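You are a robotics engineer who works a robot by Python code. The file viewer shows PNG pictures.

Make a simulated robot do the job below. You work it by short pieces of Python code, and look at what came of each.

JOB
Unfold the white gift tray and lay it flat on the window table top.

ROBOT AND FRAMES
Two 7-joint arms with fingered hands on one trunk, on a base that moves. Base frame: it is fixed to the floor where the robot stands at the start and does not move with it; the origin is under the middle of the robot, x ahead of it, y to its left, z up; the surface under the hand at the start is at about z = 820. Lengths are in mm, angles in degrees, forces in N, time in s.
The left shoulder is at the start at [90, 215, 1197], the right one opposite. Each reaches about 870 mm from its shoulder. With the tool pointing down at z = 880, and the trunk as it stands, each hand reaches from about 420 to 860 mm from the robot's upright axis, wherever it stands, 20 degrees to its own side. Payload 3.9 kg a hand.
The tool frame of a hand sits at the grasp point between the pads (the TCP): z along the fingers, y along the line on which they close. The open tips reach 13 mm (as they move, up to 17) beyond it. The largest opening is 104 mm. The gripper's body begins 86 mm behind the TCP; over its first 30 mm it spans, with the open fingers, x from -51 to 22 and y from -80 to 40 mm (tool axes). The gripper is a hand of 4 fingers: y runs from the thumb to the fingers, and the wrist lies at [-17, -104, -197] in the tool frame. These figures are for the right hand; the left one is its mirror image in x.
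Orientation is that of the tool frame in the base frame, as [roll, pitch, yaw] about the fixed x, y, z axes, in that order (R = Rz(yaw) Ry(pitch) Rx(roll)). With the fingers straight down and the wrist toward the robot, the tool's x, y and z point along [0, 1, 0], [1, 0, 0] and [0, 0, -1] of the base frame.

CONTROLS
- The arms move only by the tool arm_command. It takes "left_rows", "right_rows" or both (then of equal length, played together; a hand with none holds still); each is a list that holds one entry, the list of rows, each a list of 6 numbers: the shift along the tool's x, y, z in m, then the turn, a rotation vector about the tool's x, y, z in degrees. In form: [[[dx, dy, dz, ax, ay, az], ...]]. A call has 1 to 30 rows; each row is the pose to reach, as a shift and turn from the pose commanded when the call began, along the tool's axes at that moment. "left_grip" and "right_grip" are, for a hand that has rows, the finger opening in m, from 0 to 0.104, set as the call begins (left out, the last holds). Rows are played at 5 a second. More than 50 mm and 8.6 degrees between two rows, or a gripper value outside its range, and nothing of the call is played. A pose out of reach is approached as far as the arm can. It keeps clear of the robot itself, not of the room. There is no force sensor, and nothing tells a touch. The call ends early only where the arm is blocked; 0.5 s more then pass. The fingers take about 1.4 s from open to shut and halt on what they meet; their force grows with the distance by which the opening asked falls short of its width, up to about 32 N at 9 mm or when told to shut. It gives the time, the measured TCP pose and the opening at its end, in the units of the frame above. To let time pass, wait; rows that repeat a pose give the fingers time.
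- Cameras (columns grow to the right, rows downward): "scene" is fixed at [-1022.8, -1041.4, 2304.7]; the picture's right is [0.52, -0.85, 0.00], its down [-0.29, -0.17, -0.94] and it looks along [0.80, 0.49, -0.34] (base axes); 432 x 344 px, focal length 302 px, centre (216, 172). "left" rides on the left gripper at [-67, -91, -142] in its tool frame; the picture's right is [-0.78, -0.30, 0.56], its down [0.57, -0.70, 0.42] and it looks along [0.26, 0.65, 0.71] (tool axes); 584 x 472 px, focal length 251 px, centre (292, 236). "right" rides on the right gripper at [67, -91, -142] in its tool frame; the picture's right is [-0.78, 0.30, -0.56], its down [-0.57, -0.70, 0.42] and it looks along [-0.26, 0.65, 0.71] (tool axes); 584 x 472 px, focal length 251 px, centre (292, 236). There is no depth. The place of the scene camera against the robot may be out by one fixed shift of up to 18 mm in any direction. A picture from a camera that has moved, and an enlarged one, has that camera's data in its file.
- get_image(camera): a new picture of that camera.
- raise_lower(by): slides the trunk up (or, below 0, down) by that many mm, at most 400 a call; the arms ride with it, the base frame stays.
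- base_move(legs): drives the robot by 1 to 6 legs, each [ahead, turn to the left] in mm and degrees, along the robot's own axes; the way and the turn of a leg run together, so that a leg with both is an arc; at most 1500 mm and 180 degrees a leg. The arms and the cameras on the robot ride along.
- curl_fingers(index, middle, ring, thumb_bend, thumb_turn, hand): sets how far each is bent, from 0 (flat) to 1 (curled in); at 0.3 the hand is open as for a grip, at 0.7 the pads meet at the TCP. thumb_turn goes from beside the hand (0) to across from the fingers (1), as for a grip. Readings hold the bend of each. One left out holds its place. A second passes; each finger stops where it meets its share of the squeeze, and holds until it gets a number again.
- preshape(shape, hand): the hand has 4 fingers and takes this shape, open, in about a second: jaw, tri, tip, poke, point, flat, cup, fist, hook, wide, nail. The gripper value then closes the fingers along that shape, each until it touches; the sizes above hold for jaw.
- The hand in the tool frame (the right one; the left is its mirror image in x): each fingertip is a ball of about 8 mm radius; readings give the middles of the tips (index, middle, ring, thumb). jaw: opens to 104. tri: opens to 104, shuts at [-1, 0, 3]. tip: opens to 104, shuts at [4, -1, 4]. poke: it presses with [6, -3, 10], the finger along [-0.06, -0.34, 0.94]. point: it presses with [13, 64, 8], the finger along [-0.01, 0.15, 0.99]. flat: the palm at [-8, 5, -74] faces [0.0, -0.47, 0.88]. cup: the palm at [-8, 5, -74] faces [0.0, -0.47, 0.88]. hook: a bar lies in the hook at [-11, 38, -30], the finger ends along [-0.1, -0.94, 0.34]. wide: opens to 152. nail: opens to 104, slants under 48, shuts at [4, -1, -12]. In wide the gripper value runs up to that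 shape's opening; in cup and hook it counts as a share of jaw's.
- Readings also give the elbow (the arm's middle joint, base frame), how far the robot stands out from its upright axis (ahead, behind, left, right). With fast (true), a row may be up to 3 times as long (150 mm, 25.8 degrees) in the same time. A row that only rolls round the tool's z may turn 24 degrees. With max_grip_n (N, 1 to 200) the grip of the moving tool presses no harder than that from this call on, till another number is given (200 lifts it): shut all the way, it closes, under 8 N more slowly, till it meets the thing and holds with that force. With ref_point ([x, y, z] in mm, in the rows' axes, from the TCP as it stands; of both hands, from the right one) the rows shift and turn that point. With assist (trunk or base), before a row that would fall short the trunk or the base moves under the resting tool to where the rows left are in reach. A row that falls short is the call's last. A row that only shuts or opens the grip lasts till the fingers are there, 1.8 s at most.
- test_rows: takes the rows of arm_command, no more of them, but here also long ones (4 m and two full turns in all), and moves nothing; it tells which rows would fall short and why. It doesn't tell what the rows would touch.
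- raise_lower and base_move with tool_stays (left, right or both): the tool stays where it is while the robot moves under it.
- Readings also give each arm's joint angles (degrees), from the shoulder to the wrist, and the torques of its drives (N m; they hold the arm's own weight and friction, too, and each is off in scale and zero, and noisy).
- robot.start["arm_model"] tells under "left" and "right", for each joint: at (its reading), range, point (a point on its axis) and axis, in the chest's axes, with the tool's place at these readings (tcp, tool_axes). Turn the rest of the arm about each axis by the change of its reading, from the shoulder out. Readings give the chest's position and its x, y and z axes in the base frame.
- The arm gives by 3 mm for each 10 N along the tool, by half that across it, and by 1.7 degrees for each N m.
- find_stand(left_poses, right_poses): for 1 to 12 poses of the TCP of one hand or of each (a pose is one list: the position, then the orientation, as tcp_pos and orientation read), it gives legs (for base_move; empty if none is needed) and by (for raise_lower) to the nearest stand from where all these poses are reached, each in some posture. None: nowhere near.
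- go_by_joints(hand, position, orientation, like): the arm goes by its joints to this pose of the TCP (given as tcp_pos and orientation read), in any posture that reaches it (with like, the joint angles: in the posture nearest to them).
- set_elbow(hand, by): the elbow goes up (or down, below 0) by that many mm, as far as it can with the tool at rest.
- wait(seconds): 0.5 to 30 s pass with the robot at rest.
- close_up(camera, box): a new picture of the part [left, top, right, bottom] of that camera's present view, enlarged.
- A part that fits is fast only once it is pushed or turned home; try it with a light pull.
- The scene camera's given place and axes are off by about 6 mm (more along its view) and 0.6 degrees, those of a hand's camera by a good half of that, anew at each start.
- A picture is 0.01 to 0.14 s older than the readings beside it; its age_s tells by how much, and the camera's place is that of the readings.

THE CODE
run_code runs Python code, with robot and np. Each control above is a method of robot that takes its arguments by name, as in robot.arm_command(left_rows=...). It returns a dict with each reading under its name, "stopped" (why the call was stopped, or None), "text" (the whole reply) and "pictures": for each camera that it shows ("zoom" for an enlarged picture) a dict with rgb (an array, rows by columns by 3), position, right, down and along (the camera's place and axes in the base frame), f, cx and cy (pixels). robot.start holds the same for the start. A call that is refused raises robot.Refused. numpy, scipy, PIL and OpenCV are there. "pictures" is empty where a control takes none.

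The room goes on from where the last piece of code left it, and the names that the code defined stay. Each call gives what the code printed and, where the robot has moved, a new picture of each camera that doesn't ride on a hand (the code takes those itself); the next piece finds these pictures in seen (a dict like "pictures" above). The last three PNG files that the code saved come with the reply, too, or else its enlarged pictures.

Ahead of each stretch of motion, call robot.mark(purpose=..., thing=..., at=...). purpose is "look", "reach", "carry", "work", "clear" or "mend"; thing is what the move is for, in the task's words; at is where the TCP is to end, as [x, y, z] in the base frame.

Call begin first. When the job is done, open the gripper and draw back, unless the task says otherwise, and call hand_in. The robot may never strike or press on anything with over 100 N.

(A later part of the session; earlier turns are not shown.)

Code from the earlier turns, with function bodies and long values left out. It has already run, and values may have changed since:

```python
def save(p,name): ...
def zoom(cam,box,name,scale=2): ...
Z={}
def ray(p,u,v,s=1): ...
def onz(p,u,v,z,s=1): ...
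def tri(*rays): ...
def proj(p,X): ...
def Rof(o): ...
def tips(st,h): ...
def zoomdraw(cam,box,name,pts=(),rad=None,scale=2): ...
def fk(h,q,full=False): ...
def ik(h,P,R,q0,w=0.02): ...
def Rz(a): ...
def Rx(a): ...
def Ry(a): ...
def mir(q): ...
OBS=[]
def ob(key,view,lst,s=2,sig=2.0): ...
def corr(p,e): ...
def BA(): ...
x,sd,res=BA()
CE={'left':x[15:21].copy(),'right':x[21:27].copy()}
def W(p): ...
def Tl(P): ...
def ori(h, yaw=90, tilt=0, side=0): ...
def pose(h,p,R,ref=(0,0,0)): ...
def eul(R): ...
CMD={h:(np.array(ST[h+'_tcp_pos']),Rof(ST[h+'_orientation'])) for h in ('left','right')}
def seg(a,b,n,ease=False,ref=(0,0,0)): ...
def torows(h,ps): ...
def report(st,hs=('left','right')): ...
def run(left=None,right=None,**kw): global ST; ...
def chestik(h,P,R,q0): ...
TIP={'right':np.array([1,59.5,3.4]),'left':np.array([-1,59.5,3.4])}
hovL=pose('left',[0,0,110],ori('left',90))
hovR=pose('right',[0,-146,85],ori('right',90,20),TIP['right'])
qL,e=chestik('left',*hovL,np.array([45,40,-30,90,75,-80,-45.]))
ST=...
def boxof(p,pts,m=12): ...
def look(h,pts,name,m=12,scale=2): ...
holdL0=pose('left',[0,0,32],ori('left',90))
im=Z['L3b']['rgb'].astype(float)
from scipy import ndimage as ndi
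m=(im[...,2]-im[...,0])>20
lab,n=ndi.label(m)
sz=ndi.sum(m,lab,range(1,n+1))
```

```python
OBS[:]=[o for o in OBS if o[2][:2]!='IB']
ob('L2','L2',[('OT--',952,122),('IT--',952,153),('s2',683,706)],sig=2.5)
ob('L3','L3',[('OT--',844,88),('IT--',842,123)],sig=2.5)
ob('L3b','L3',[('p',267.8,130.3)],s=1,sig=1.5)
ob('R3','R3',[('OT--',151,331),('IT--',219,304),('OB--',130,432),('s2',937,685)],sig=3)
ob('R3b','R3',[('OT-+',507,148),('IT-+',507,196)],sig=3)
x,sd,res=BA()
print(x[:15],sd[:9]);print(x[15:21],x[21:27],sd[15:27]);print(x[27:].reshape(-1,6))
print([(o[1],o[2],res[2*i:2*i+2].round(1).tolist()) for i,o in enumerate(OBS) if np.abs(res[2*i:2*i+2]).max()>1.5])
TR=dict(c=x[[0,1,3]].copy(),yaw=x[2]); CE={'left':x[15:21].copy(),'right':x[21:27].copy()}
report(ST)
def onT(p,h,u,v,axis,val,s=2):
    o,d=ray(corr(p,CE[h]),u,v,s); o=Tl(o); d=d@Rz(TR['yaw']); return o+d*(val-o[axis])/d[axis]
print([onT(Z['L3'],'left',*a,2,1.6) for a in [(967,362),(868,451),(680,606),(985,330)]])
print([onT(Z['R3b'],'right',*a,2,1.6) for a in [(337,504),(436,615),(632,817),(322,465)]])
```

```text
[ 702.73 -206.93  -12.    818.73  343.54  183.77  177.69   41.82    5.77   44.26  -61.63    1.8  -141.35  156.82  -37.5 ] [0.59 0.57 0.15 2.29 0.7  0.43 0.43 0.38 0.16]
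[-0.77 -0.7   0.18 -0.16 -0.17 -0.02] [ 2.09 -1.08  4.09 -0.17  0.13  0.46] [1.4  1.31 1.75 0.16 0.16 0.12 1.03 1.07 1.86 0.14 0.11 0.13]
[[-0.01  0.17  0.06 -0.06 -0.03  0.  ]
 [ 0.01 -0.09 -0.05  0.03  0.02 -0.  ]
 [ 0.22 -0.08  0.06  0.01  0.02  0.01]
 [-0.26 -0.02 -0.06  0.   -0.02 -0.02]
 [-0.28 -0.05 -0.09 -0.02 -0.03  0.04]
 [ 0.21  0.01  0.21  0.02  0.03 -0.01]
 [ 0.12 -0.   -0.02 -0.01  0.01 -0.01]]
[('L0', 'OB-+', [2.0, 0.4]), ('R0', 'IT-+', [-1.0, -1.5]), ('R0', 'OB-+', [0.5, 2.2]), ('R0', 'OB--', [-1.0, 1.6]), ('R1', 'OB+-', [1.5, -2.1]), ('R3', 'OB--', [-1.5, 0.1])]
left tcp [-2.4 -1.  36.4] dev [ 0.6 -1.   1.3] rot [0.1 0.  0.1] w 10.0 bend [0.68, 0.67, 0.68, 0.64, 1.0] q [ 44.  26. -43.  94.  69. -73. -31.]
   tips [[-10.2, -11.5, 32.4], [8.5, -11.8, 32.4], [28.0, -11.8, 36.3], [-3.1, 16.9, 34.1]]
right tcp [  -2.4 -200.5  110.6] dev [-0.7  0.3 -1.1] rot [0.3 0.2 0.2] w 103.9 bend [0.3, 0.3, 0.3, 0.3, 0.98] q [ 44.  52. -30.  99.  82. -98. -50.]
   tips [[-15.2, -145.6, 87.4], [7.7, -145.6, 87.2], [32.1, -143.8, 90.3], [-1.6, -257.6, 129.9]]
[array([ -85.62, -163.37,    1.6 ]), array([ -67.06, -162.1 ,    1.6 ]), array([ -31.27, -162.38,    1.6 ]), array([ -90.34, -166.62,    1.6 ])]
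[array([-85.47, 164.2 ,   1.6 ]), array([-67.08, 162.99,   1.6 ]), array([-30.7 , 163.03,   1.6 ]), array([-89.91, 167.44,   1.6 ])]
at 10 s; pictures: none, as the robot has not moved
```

```python
RL=ori('left',90); RR=ori('right',90,20)
def tp(h,p,R): return pose(h,p,R,TIP[h])
robot.mark(purpose='reach',thing='inner wall at the right end of the white gift tray',at=tp('right',[0,-153,22],RR)[0].round().tolist())
run(left=seg(CMD['left'],pose('left',[-2,0,18],RL),3)+seg(pose('left',[-2,0,18],RL),pose('left',[-2,0,9],RL),4),
    right=seg(CMD['right'],tp('right',[0,-149,40],RR),4,True)+seg(tp('right',[0,-149,40],RR),tp('right',[0,-153,22],RR),3))
print(ST['left_joint torques'],ST['right_joint torques'])
ENDR=[[-95,-175,0],[-95,-175,50],[30,-150,0],[30,-175,70]]
look('left',ENDR,'z.png');look('right',ENDR,'z1.png')
```

```text
t 12.8 stopped None
["left joints allow a turn about the tool's z of: [80.0, -140.0]", "right joints allow a turn about the tool's z of: [170.0, -140.0]"]
left tcp [-1.3 -0.2 15.9] dev [ 0.7 -0.2  6.9] rot [-0.4 -0.   0.2] w 0.0 bend [0.71, 0.71, 0.71, 0.74, 1.0] q [ 43.  25. -44.  92.  69. -71. -34.]
   tips [[-8.6, -3.3, 13.1], [10.0, -2.8, 12.6], [28.8, -4.3, 15.8], [1.0, 2.0, 15.0]]
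right tcp [   0.2 -207.8   47.6] dev [-0.8 -0.   2. ] rot [0.3 0.1 0. ] w 103.9 bend [0.3, 0.3, 0.3, 0.3, 0.98] q [ 40.  49. -34.  94.  77. -91. -55.]
   tips [[-12.3, -152.9, 24.4], [10.6, -152.9, 24.2], [35.0, -151.3, 27.4], [0.6, -264.9, 66.9]]
[11.52, 1.45, 2.78, 2.67, -0.82, -0.14, -0.42] [12.22, 4.9, 11.59, 3.05, -0.47, 0.05, 0.21]
at 13 s; pictures: scene, z.png, z1.png
```

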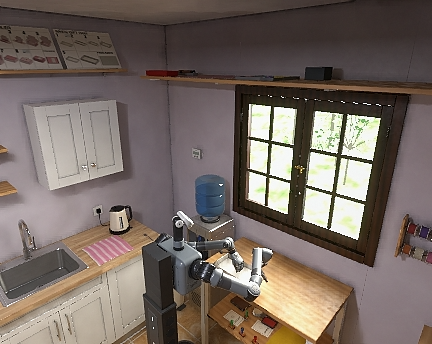

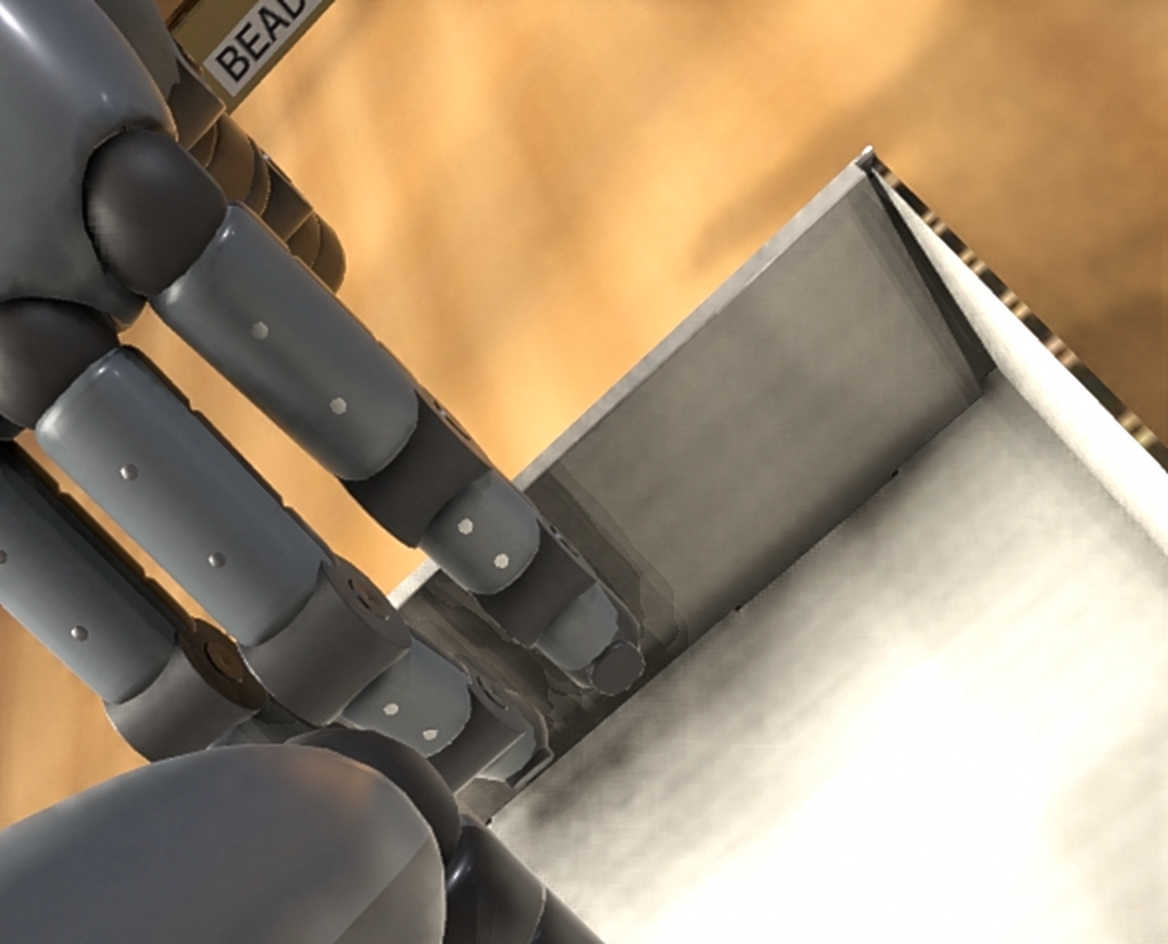

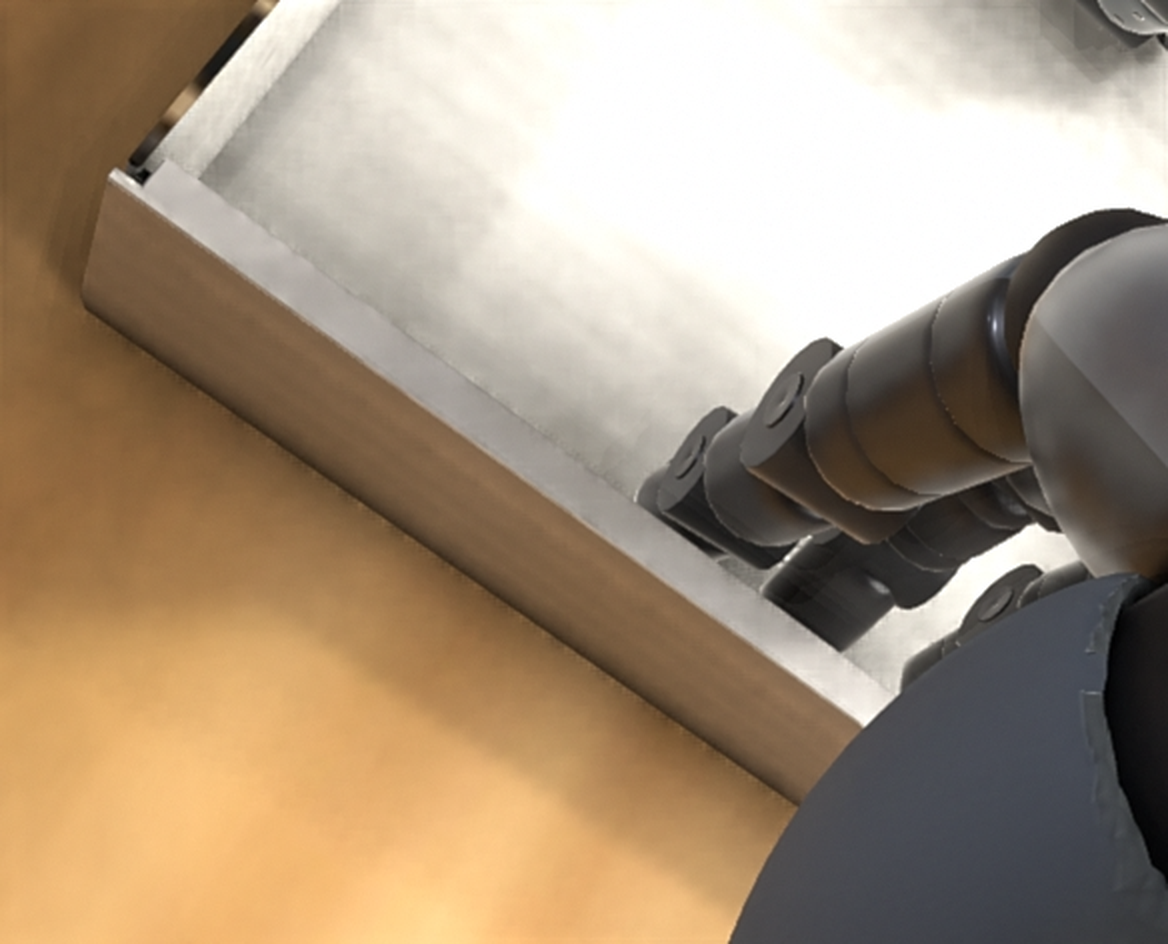

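```python
robot.mark(purpose='work',thing='inner wall at the right end of the white gift tray',at=tp('right',[0,-160,36],RR)[0].round().tolist())
run(right=seg(CMD['right'],tp('right',[0,-160,23],RR),3))
print(ST['right_joint torques'])
look('left',ENDR,'z.png');look('right',ENDR,'z1.png')
```

```text
t 13.6 stopped None
["right joints allow a turn about the tool's z of: [170.0, -140.0]"]
left tcp [-1.3 -0.1 15.9] dev [ 0.7 -0.1  6.9] rot [-0.4 -0.   0.2] w 0.0 bend [0.71, 0.71, 0.71, 0.74, 1.0] q [ 43.  25. -44.  92.  69. -71. -34.]
   tips [[-8.6, -3.1, 13.1], [10.0, -2.6, 12.6], [28.8, -4.1, 15.8], [1.1, 0.5, 15.0]]
right tcp [   0.8 -214.    48. ] dev [-0.2  0.8  1.4] rot [ 0.2  0.2 -0.1] w 104.0 bend [0.29, 0.3, 0.3, 0.3, 0.98] q [ 40.  50. -33.  94.  78. -91. -56.]
   tips [[-11.2, -157.3, 25.6], [11.3, -159.2, 24.5], [35.7, -157.7, 27.6], [1.2, -271.1, 67.4]]
[12.45, 6.45, 12.01, 2.54, -1.23, -0.15, 0.13]
at 14 s; pictures: scene, z.png, z1.png
```

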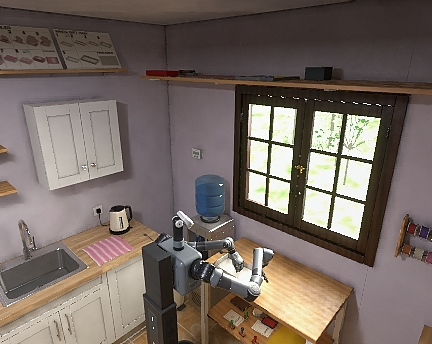

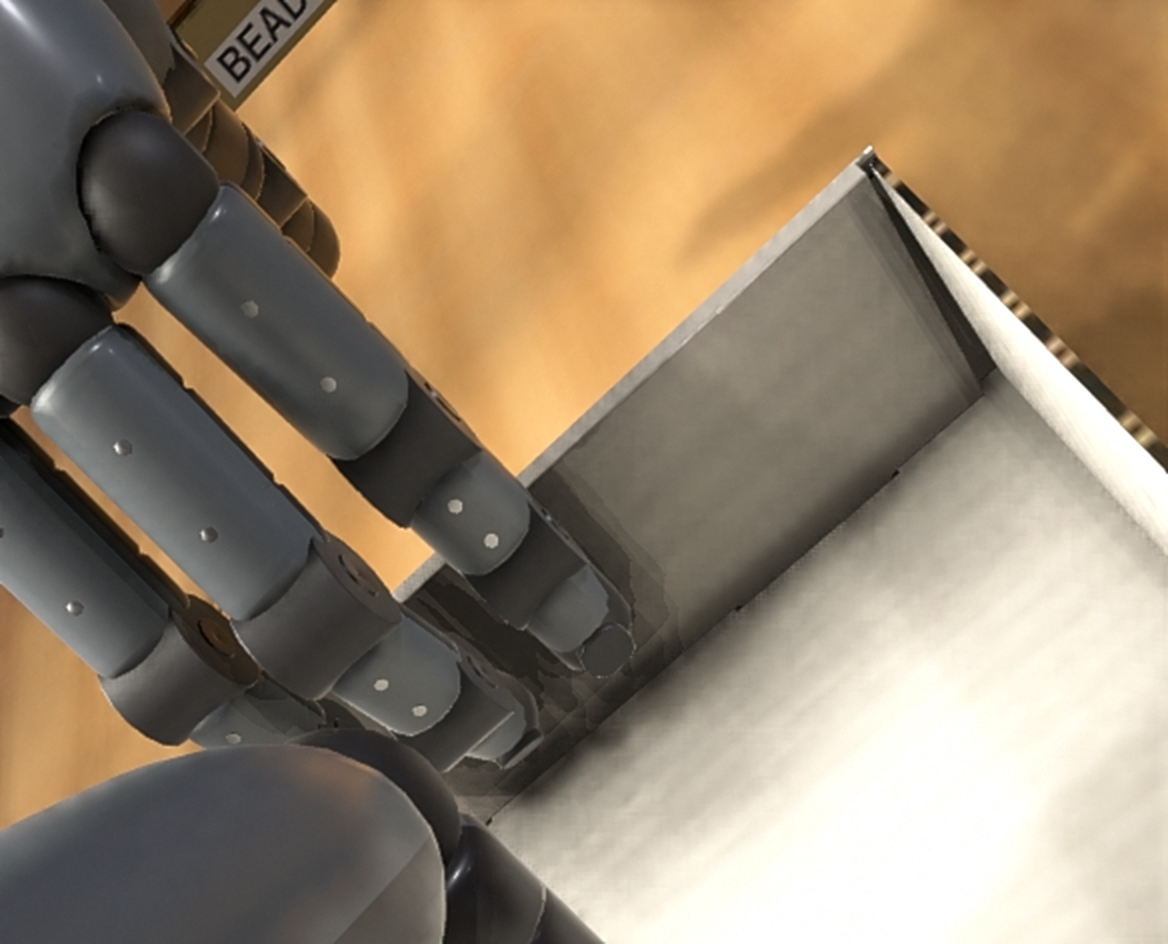

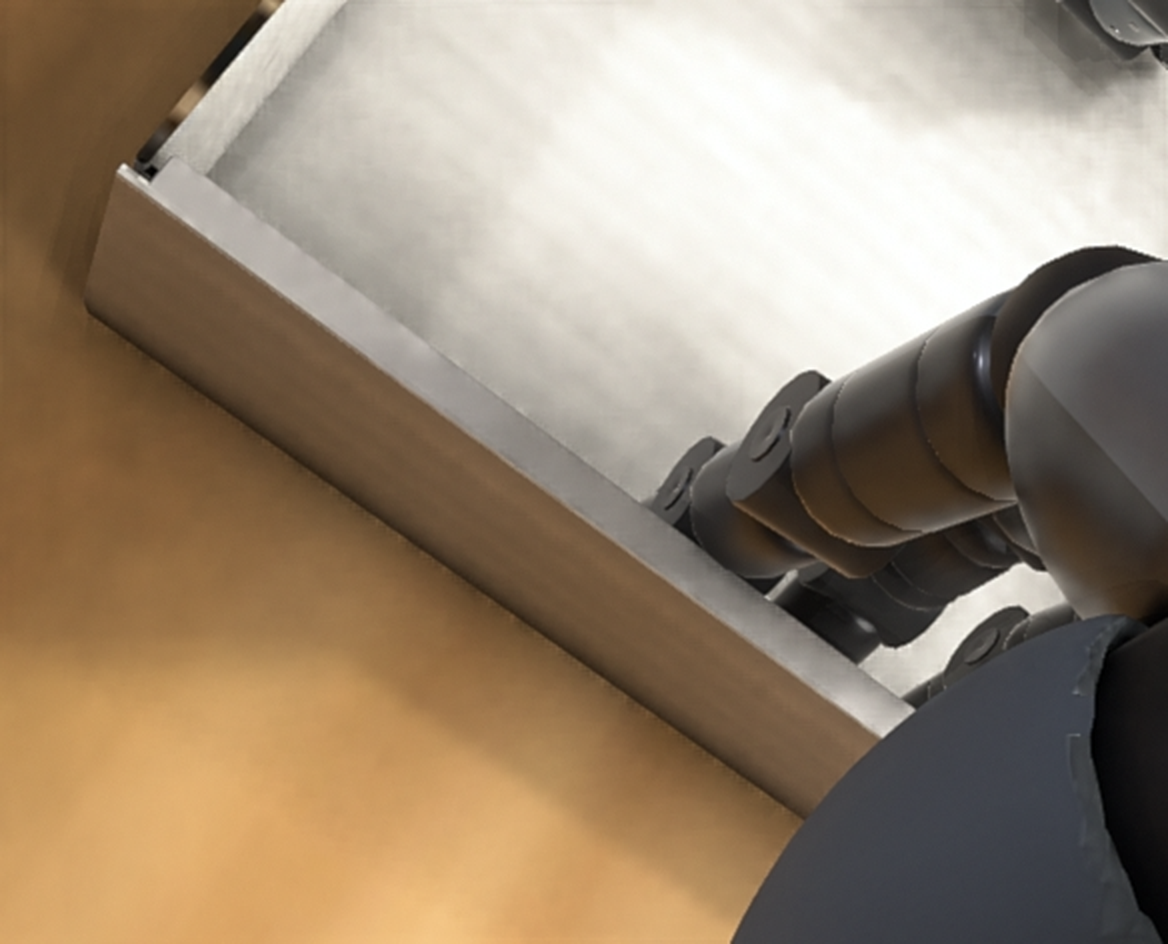

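```python
a=tp('right',[0,-162.5,24],RR); b=tp('right',[0,-163,34],RR)
run(right=[a]+seg(a,b,5))
print(ST['right_joint torques'])
look('left',ENDR,'z.png');look('right',ENDR,'z1.png')
```

```text
t 15.1 stopped None
["right joints allow a turn about the tool's z of: [190.0, -140.0]"]
left tcp [-2.1 -2.1 15.7] dev [-0.1 -2.1  6.7] rot [-0.4 -0.   0.3] w 0.0 bend [0.71, 0.71, 0.71, 0.74, 1.0] q [ 43.  25. -44.  92.  69. -71. -33.]
   tips [[-9.4, -5.1, 12.9], [9.2, -4.6, 12.4], [28.0, -6.1, 15.6], [0.3, -1.5, 14.8]]
right tcp [  -0.6 -214.9   56.7] dev [-1.6  2.9 -0.9] rot [0.2 0.2 0. ] w 104.0 bend [0.3, 0.3, 0.3, 0.29, 0.98] q [ 40.  50. -32.  95.  78. -92. -56.]
   tips [[-12.4, -160.6, 34.0], [9.9, -160.1, 33.2], [34.3, -158.5, 36.3], [-0.1, -272.0, 76.1]]
[12.77, 7.89, 12.73, 2.27, -1.85, -0.39, 0.15]
at 15 s; pictures: scene, z.png, z1.png
```

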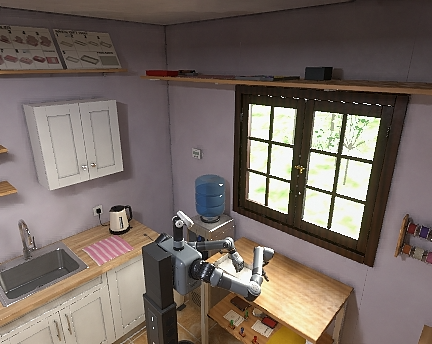

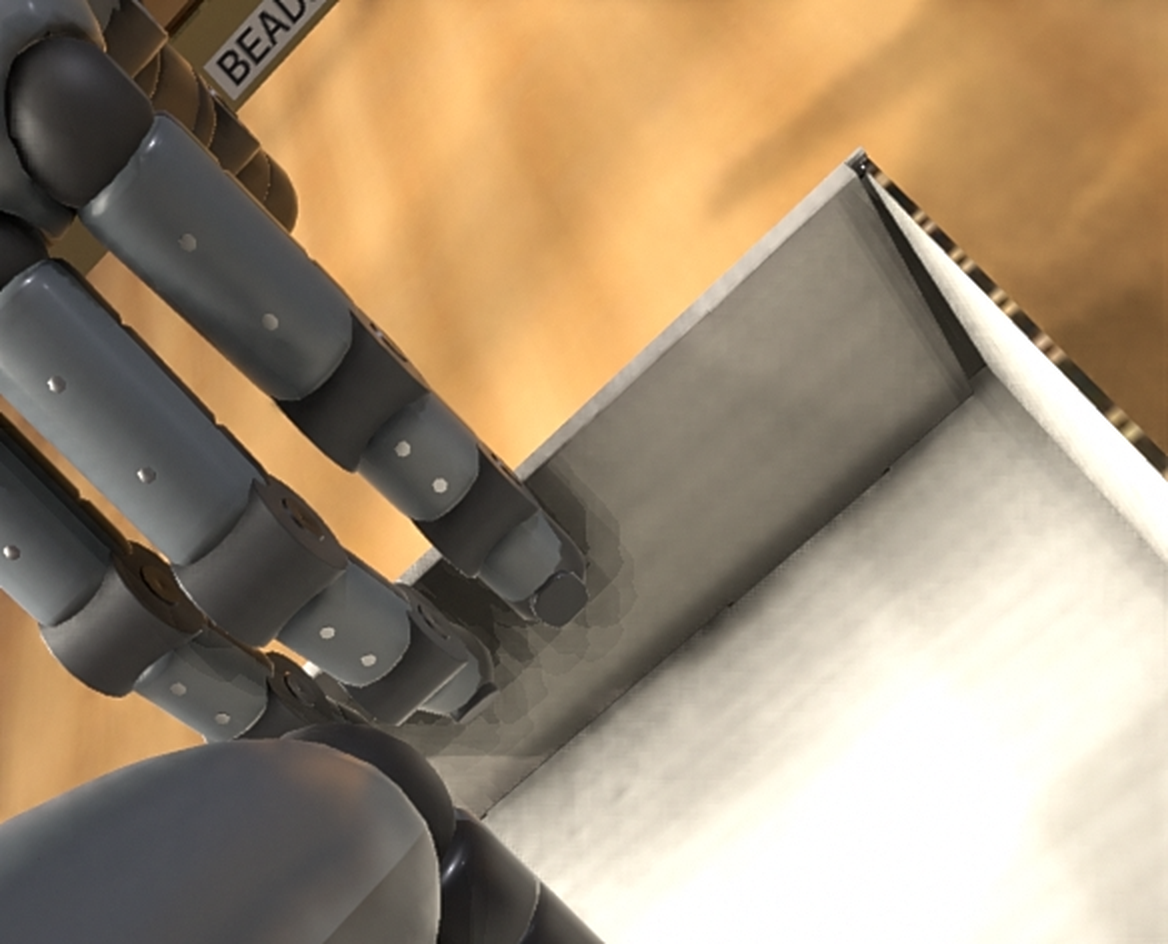

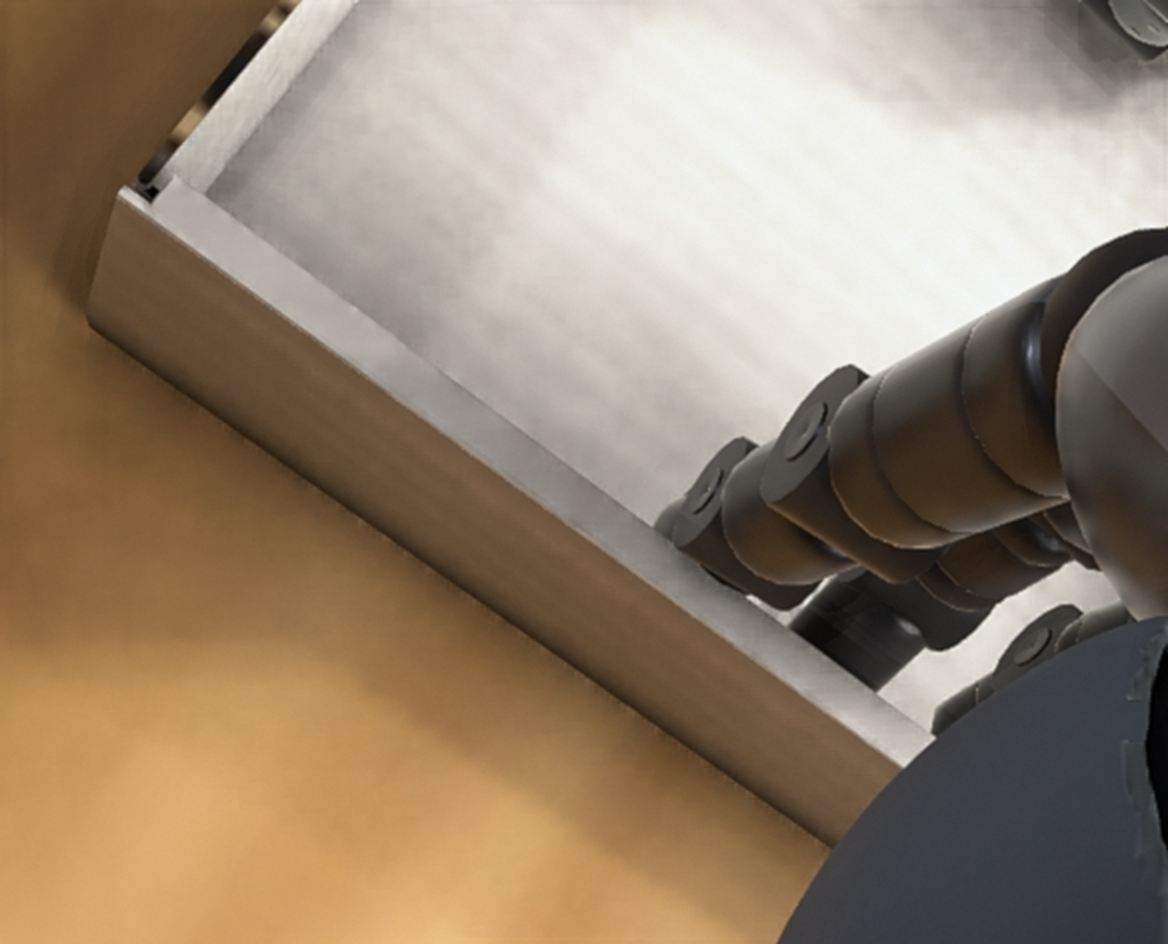

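```python
def Jac(h,q,ref=(0,0,0)):
    P,R=fk(h,q); X=P+R@np.array(ref,float); J=np.zeros((3,7))
    for i in range(7):
        qq=np.array(q,float); qq[i]+=0.01; p,r=fk(h,qq); J[:,i]=(p+r@np.array(ref,float)-X)/np.radians(0.01)/1000
    C=np.array(ST['chest axes']).T
    return Rz(TR['yaw']).T@C@J
def force(h,t0,ref=(0,0,0)):
    J=Jac(h,ST[h+'_joint angles'],ref); dt=np.array(ST[h+'_joint torques'])-t0; w=np.array([1,1,1,1.5,3,3,3])
    F=np.linalg.lstsq(J.T*w[:,None],dt*w,rcond=None)[0]; return F,dt-J.T@F
T0R=np.array([12.22, 4.9, 11.59, 3.05, -0.47, 0.05, 0.21])
print(force('right',T0R,TIP['right']))
look('left',[[-70,-165,0],[-25,-165,5]],'z.png',m=4);look('left',[[-95,-172,44],[-80,-165,35]],'z1.png',m=4);look('right',[[-95,-175,44],[-80,-165,35]],'z2.png',m=6)
```

```text
(array([ 1.1 , -5.16,  2.11]), array([-0.16, -0.04, -0.16,  0.47, -0.15, -0.01,  0.  ]))
at 15 s; pictures: z.png, z1.png, z2.png
```

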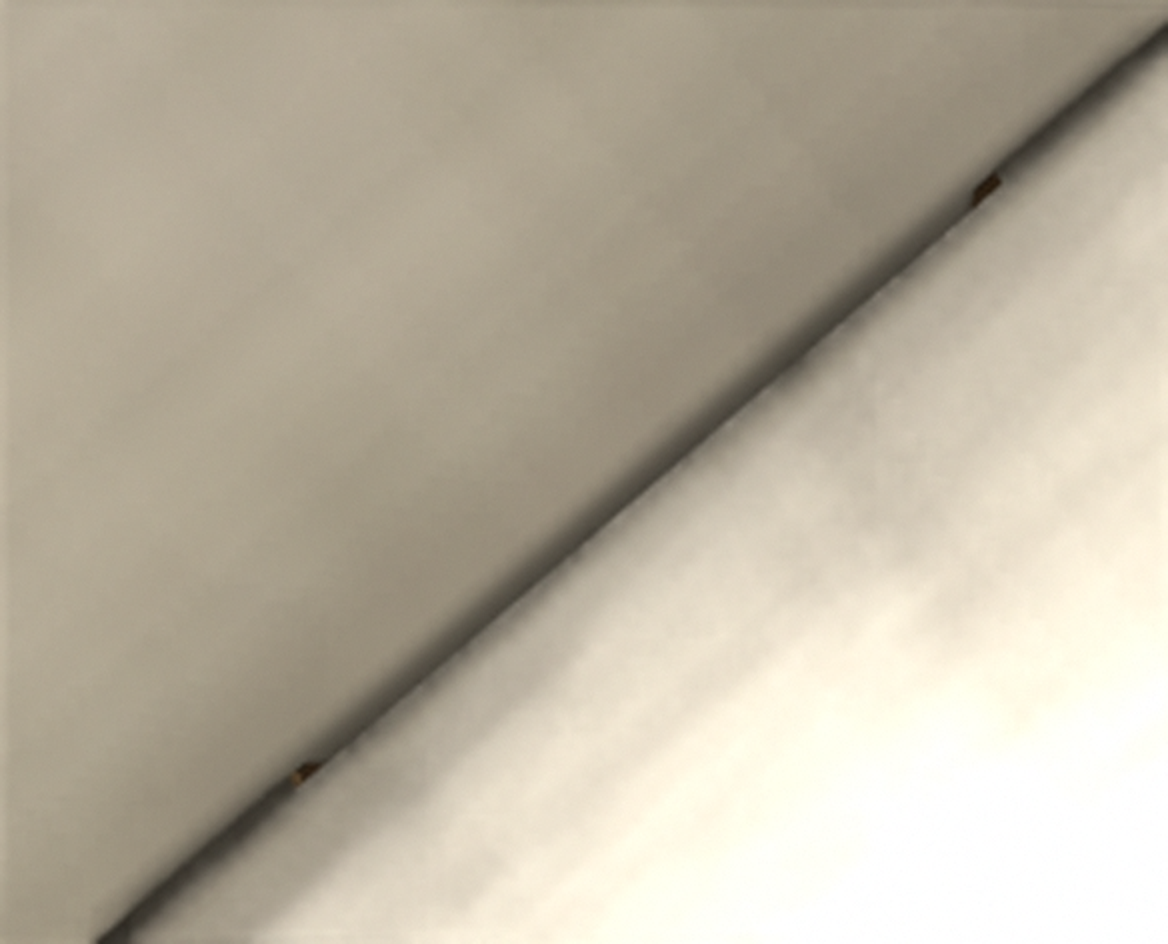

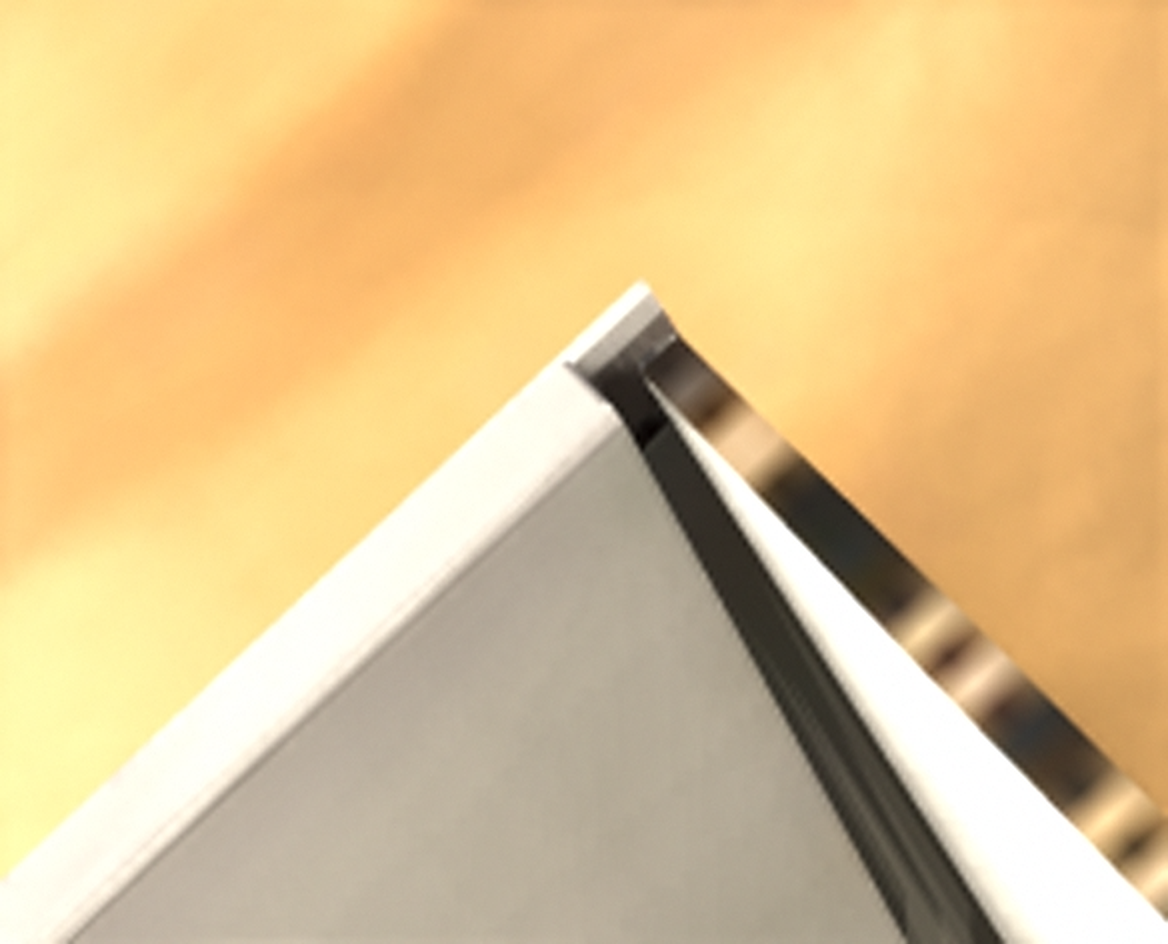

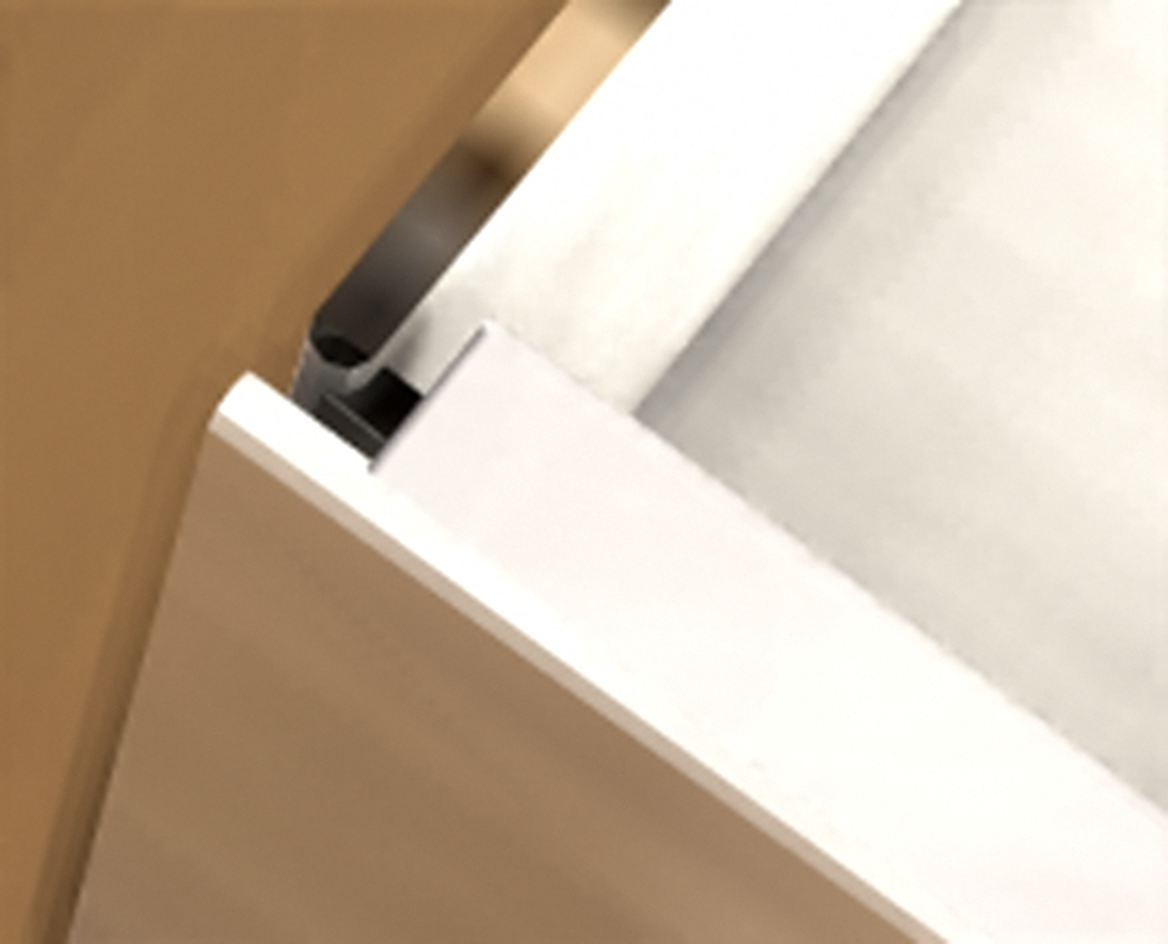

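```python
T0L=np.array([11.52, 1.45, 2.78, 2.67, -0.82, -0.14, -0.42])
a=tp('right',[0,-169,34],RR); b=tp('right',[0,-170,42],RR)
run(right=seg(CMD['right'],a,2)+seg(a,b,4))
print(force('right',T0R,TIP['right']),force('left',T0L))
look('left',ENDR,'z.png');look('right',ENDR,'z1.png')
```

```text
t 16.8 stopped None
["right joints allow a turn about the tool's z of: [190.0, -130.0]"]
left tcp [-2.2 -2.2 15.7] dev [-0.2 -2.2  6.7] rot [-0.4 -0.   0.3] w 0.0 bend [0.71, 0.71, 0.71, 0.74, 1.0] q [ 43.  25. -44.  92.  69. -71. -33.]
   tips [[-9.5, -5.2, 12.9], [9.1, -4.7, 12.4], [27.9, -6.2, 15.6], [0.2, -1.6, 14.8]]
right tcp [  -0.3 -222.1   66.1] dev [-1.3  2.6  0.5] rot [0.2 0.2 0. ] w 103.9 bend [0.3, 0.3, 0.3, 0.29, 0.98] q [ 40.  51. -32.  95.  79. -93. -56.]
   tips [[-12.2, -167.8, 43.4], [10.1, -167.3, 42.6], [34.5, -165.7, 45.7], [0.1, -279.2, 85.5]]
(array([ 0.22, -6.15,  3.42]), array([-0.18,  0.33, -0.12,  0.26, -0.01,  0.06, -0.08])) (array([ 0.71,  3.24, -0.51]), array([ 0.54, -0.07, -0.1 , -0.32,  0.11, -0.04, -0.02]))
at 17 s; pictures: scene, z.png, z1.png
```

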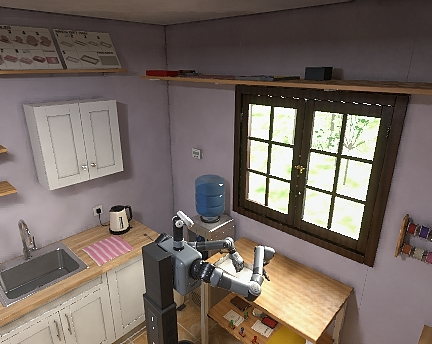

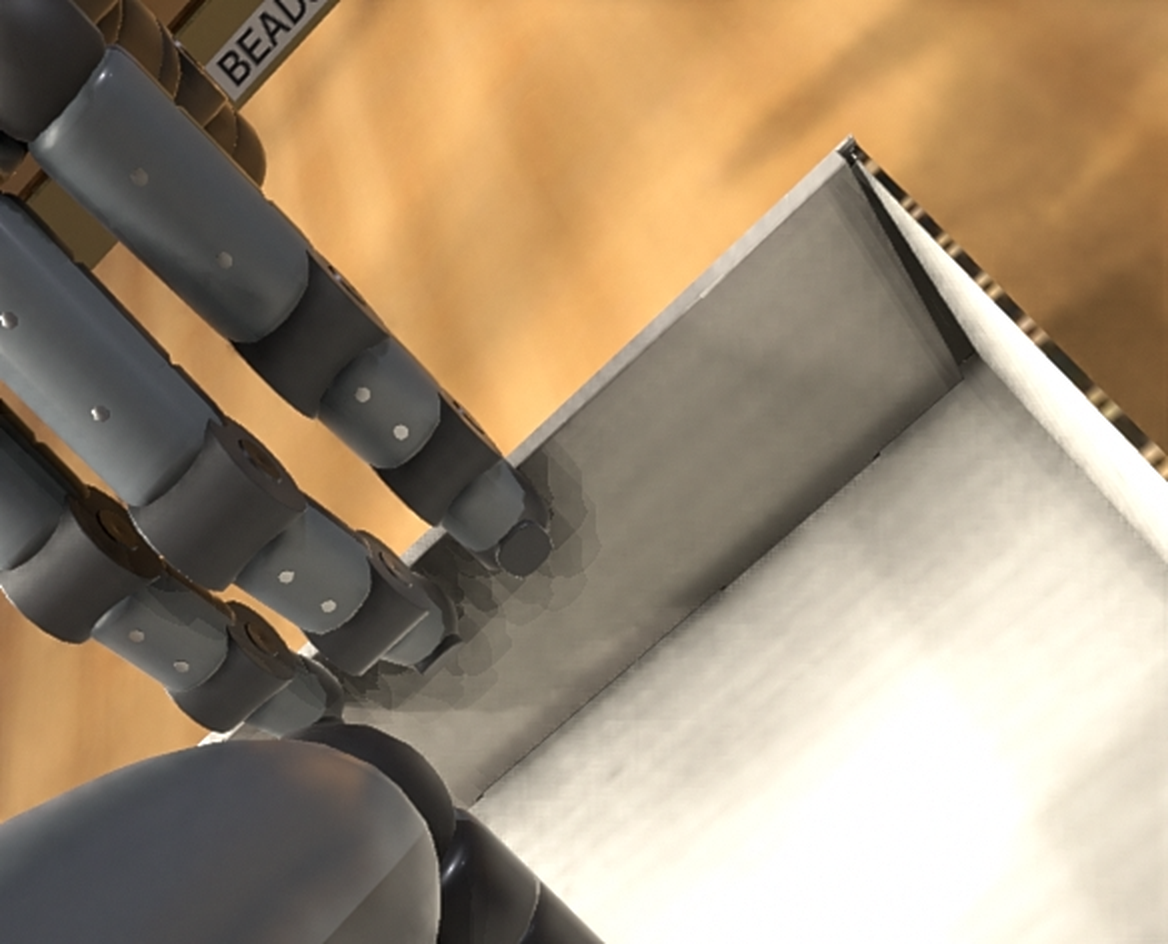

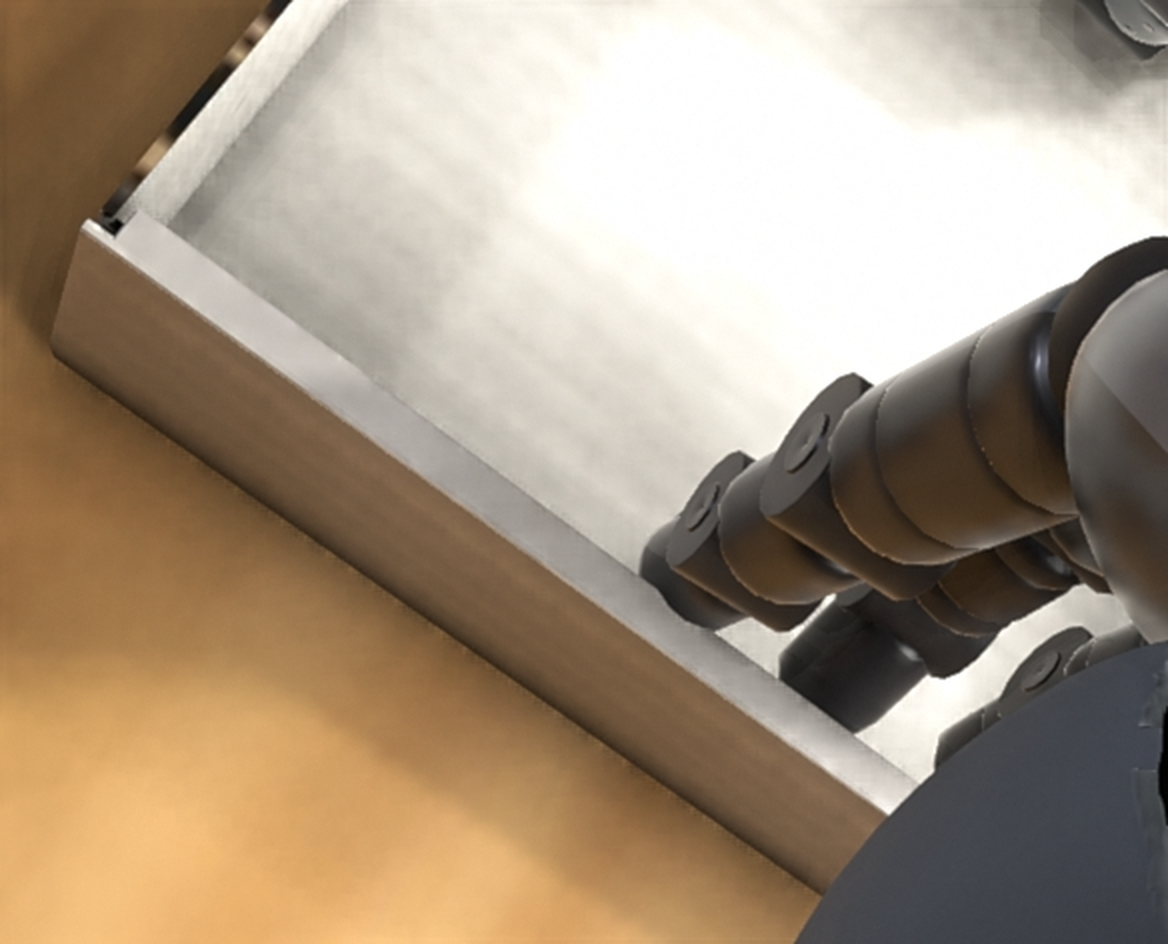

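```python
pl=look('left',ENDR,'z.png');pr=look('right',ENDR,'z1.png')
def triT(*obs):
    X,e=tri(*[ray(corr(p,CE[h]),u,v,2) for p,h,u,v in obs]); return Tl(X),e
print(triT((pl,'left',850,135),(pr,'right',81,229)))
print(onT(pl,'left',850,135,2,41.5),onT(pr,'right',81,229,2,41.5),onT(pr,'right',822,814,2,41.5),onT(pr,'right',883,812,2,41.8),onT(pr,'right',52,348,2,1))
print([onT(pl,'left',*a,2,1.6) for a in [(962,379),(879,454),(722,591),(481,797)]])
```

```text
(array([ -92.18, -179.67,   42.07]), [1.1, 1.1])
[ -91.1  -180.56   41.5 ] [ -93.34 -179.37   41.5 ] [  15.53 -184.52   41.5 ] [  22.71 -179.61   41.8 ] [ -93.01 -178.43    1.  ]
[array([ -84.53, -171.97,    1.6 ]), array([ -66.14, -171.17,    1.6 ]), array([ -30.06, -170.82,    1.6 ]), array([  30.2 , -171.42,    1.6 ])]
at 17 s; pictures: z.png, z1.png
```

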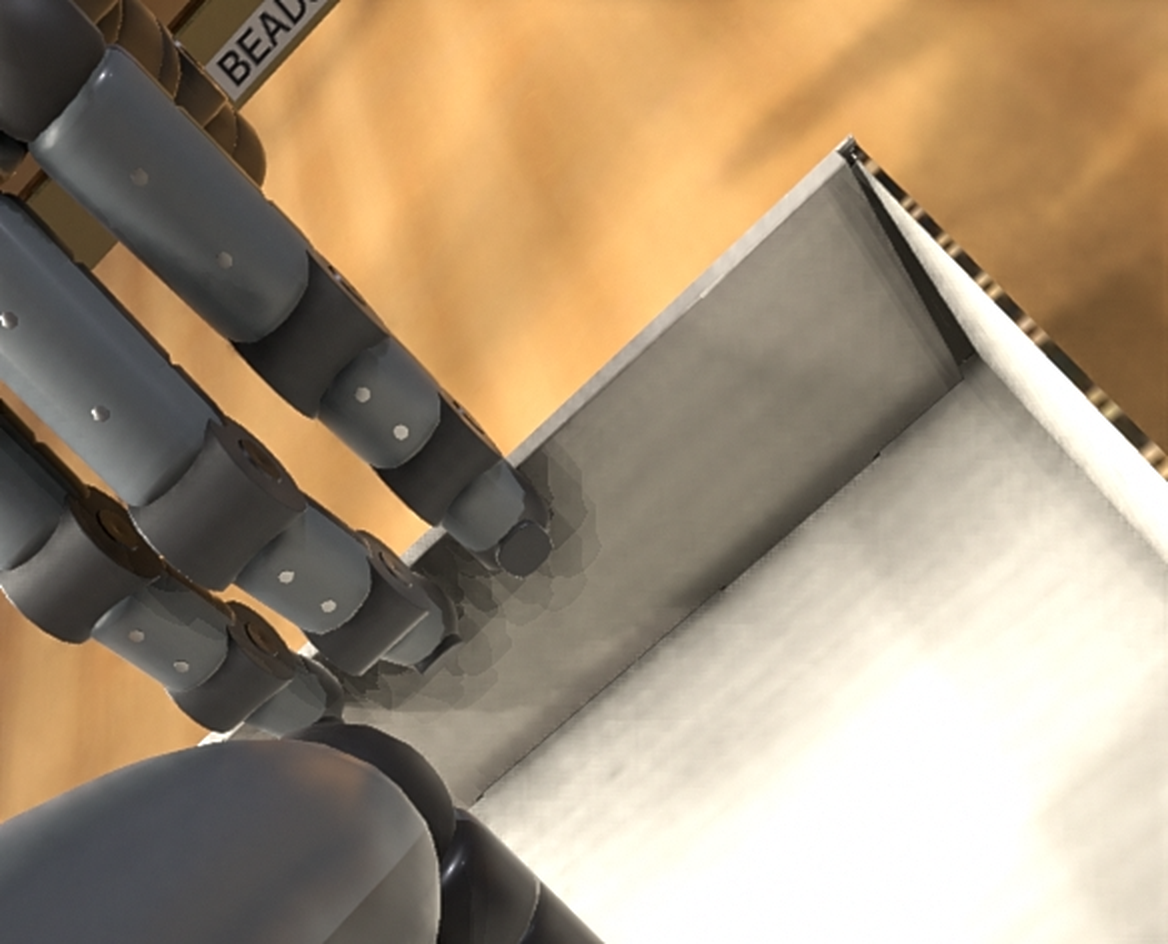

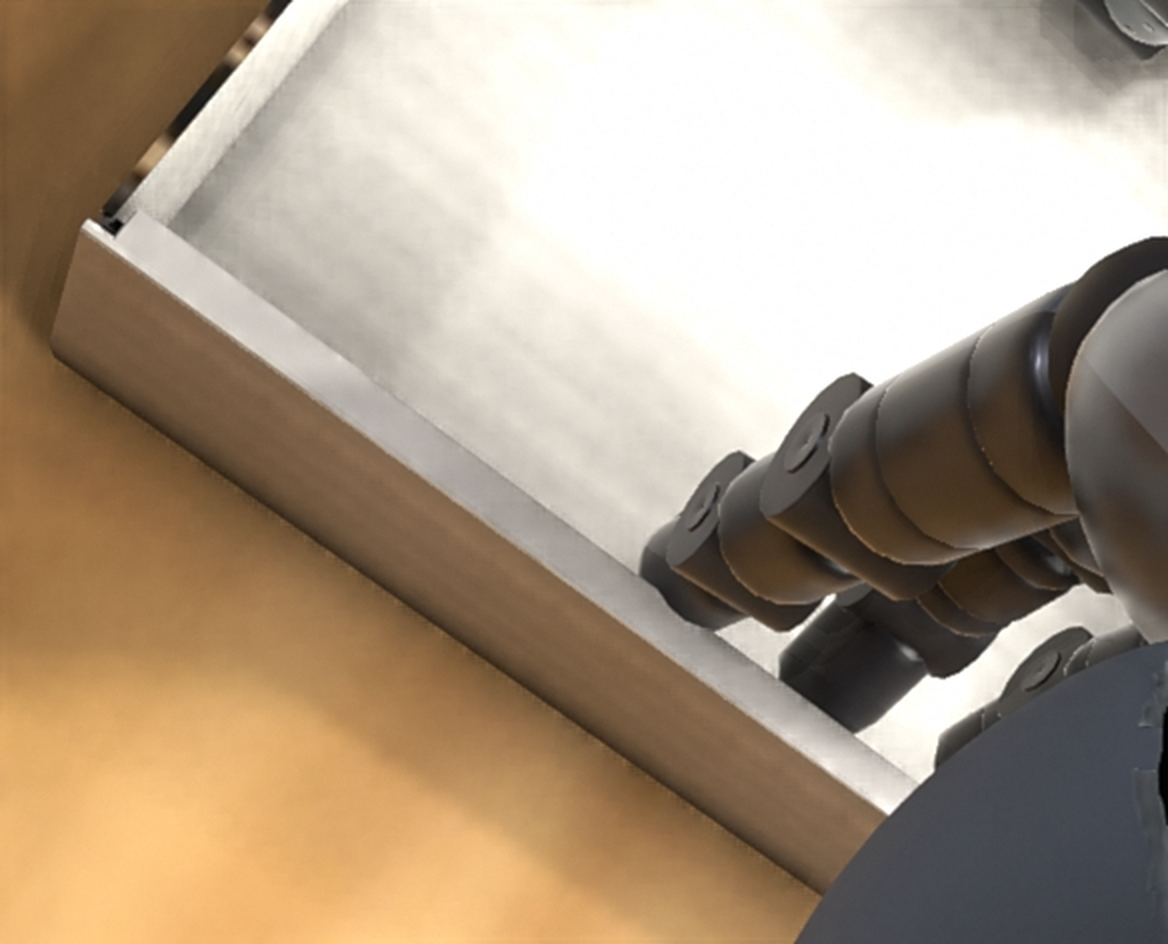

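```python
PIN=np.array([0,0,3.5])
R0=ori('right',90,0)
pin=pose('right',[-3,-176.8,36],R0,PIN)
robot.mark(purpose='reach',thing='right end wall of the white gift tray',at=pin[0].round().tolist())
run(right=seg(CMD['right'],pin,4),right_grip=0.045)
T0R=np.array(ST['right_joint torques'])
run(right=[pin],right_grip=0.0,max_grip_n=25)
print(force('right',T0R),force('left',T0L))
ENDR=[[-95,-185,0],[-95,-185,50],[30,-160,0],[30,-185,70]]
look('left',ENDR,'z.png');look('right',ENDR,'z1.png')
```

```text
t 18.1 stopped None
["right joints allow a turn about the tool's z of: [180.0, -130.0]"]
left tcp [-2.3 -2.2 15.7] dev [-0.3 -2.2  6.7] rot [-0.3 -0.   0.4] w 0.0 bend [0.71, 0.71, 0.71, 0.74, 1.0] q [ 43.  25. -44.  92.  69. -71. -33.]
   tips [[-9.6, -5.3, 12.9], [9.0, -4.7, 12.4], [27.8, -6.2, 15.6], [0.1, -1.6, 14.8]]
right tcp [  -3.  -175.5   40.8] dev [0.  1.3 1.3] rot [0.2 0.1 0. ] w 75.0 bend [0.35, 0.32, 0.44, 0.49, 1.0] q [ 34.  47. -24.  91.  90. -87. -63.]
   tips [[-14.9, -122.0, 36.8], [7.7, -117.6, 36.7], [29.8, -133.7, 40.0], [-2.8, -210.7, 37.9]]
t 20.9 stopped None
["right joints allow a turn about the tool's z of: [180.0, -130.0]"]
left tcp [-2.2 -2.1 15.7] dev [-0.2 -2.1  6.7] rot [-0.4 -0.   0.3] w 0.0 bend [0.71, 0.71, 0.71, 0.74, 1.0] q [ 43.  25. -44.  92.  69. -71. -33.]
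   tips [[-9.5, -5.1, 12.9], [9.1, -4.6, 12.4], [27.9, -6.1, 15.6], [0.2, -1.5, 14.8]]
right tcp [  -3.3 -175.4   41.2] dev [-0.3  1.4  1.7] rot [0.2 0.1 0.1] w 5.5 bend [0.68, 0.68, 0.69, 0.66, 1.0] q [ 34.  47. -24.  91.  90. -87. -63.]
   tips [[-10.3, -166.2, 36.6], [8.0, -164.4, 37.0], [26.2, -166.1, 41.3], [-3.9, -188.6, 38.2]]
(array([ 0.49, -1.39, -0.36]), array([ 0.12, -0.44,  0.09,  0.  , -0.1 , -0.06,  0.11])) (array([ 0.26,  1.81, -0.26]), array([ 0.49, -0.64,  0.27, -0.47,  0.03, -0.13,  0.09]))
at 21 s; pictures: scene, z.png, z1.png
```

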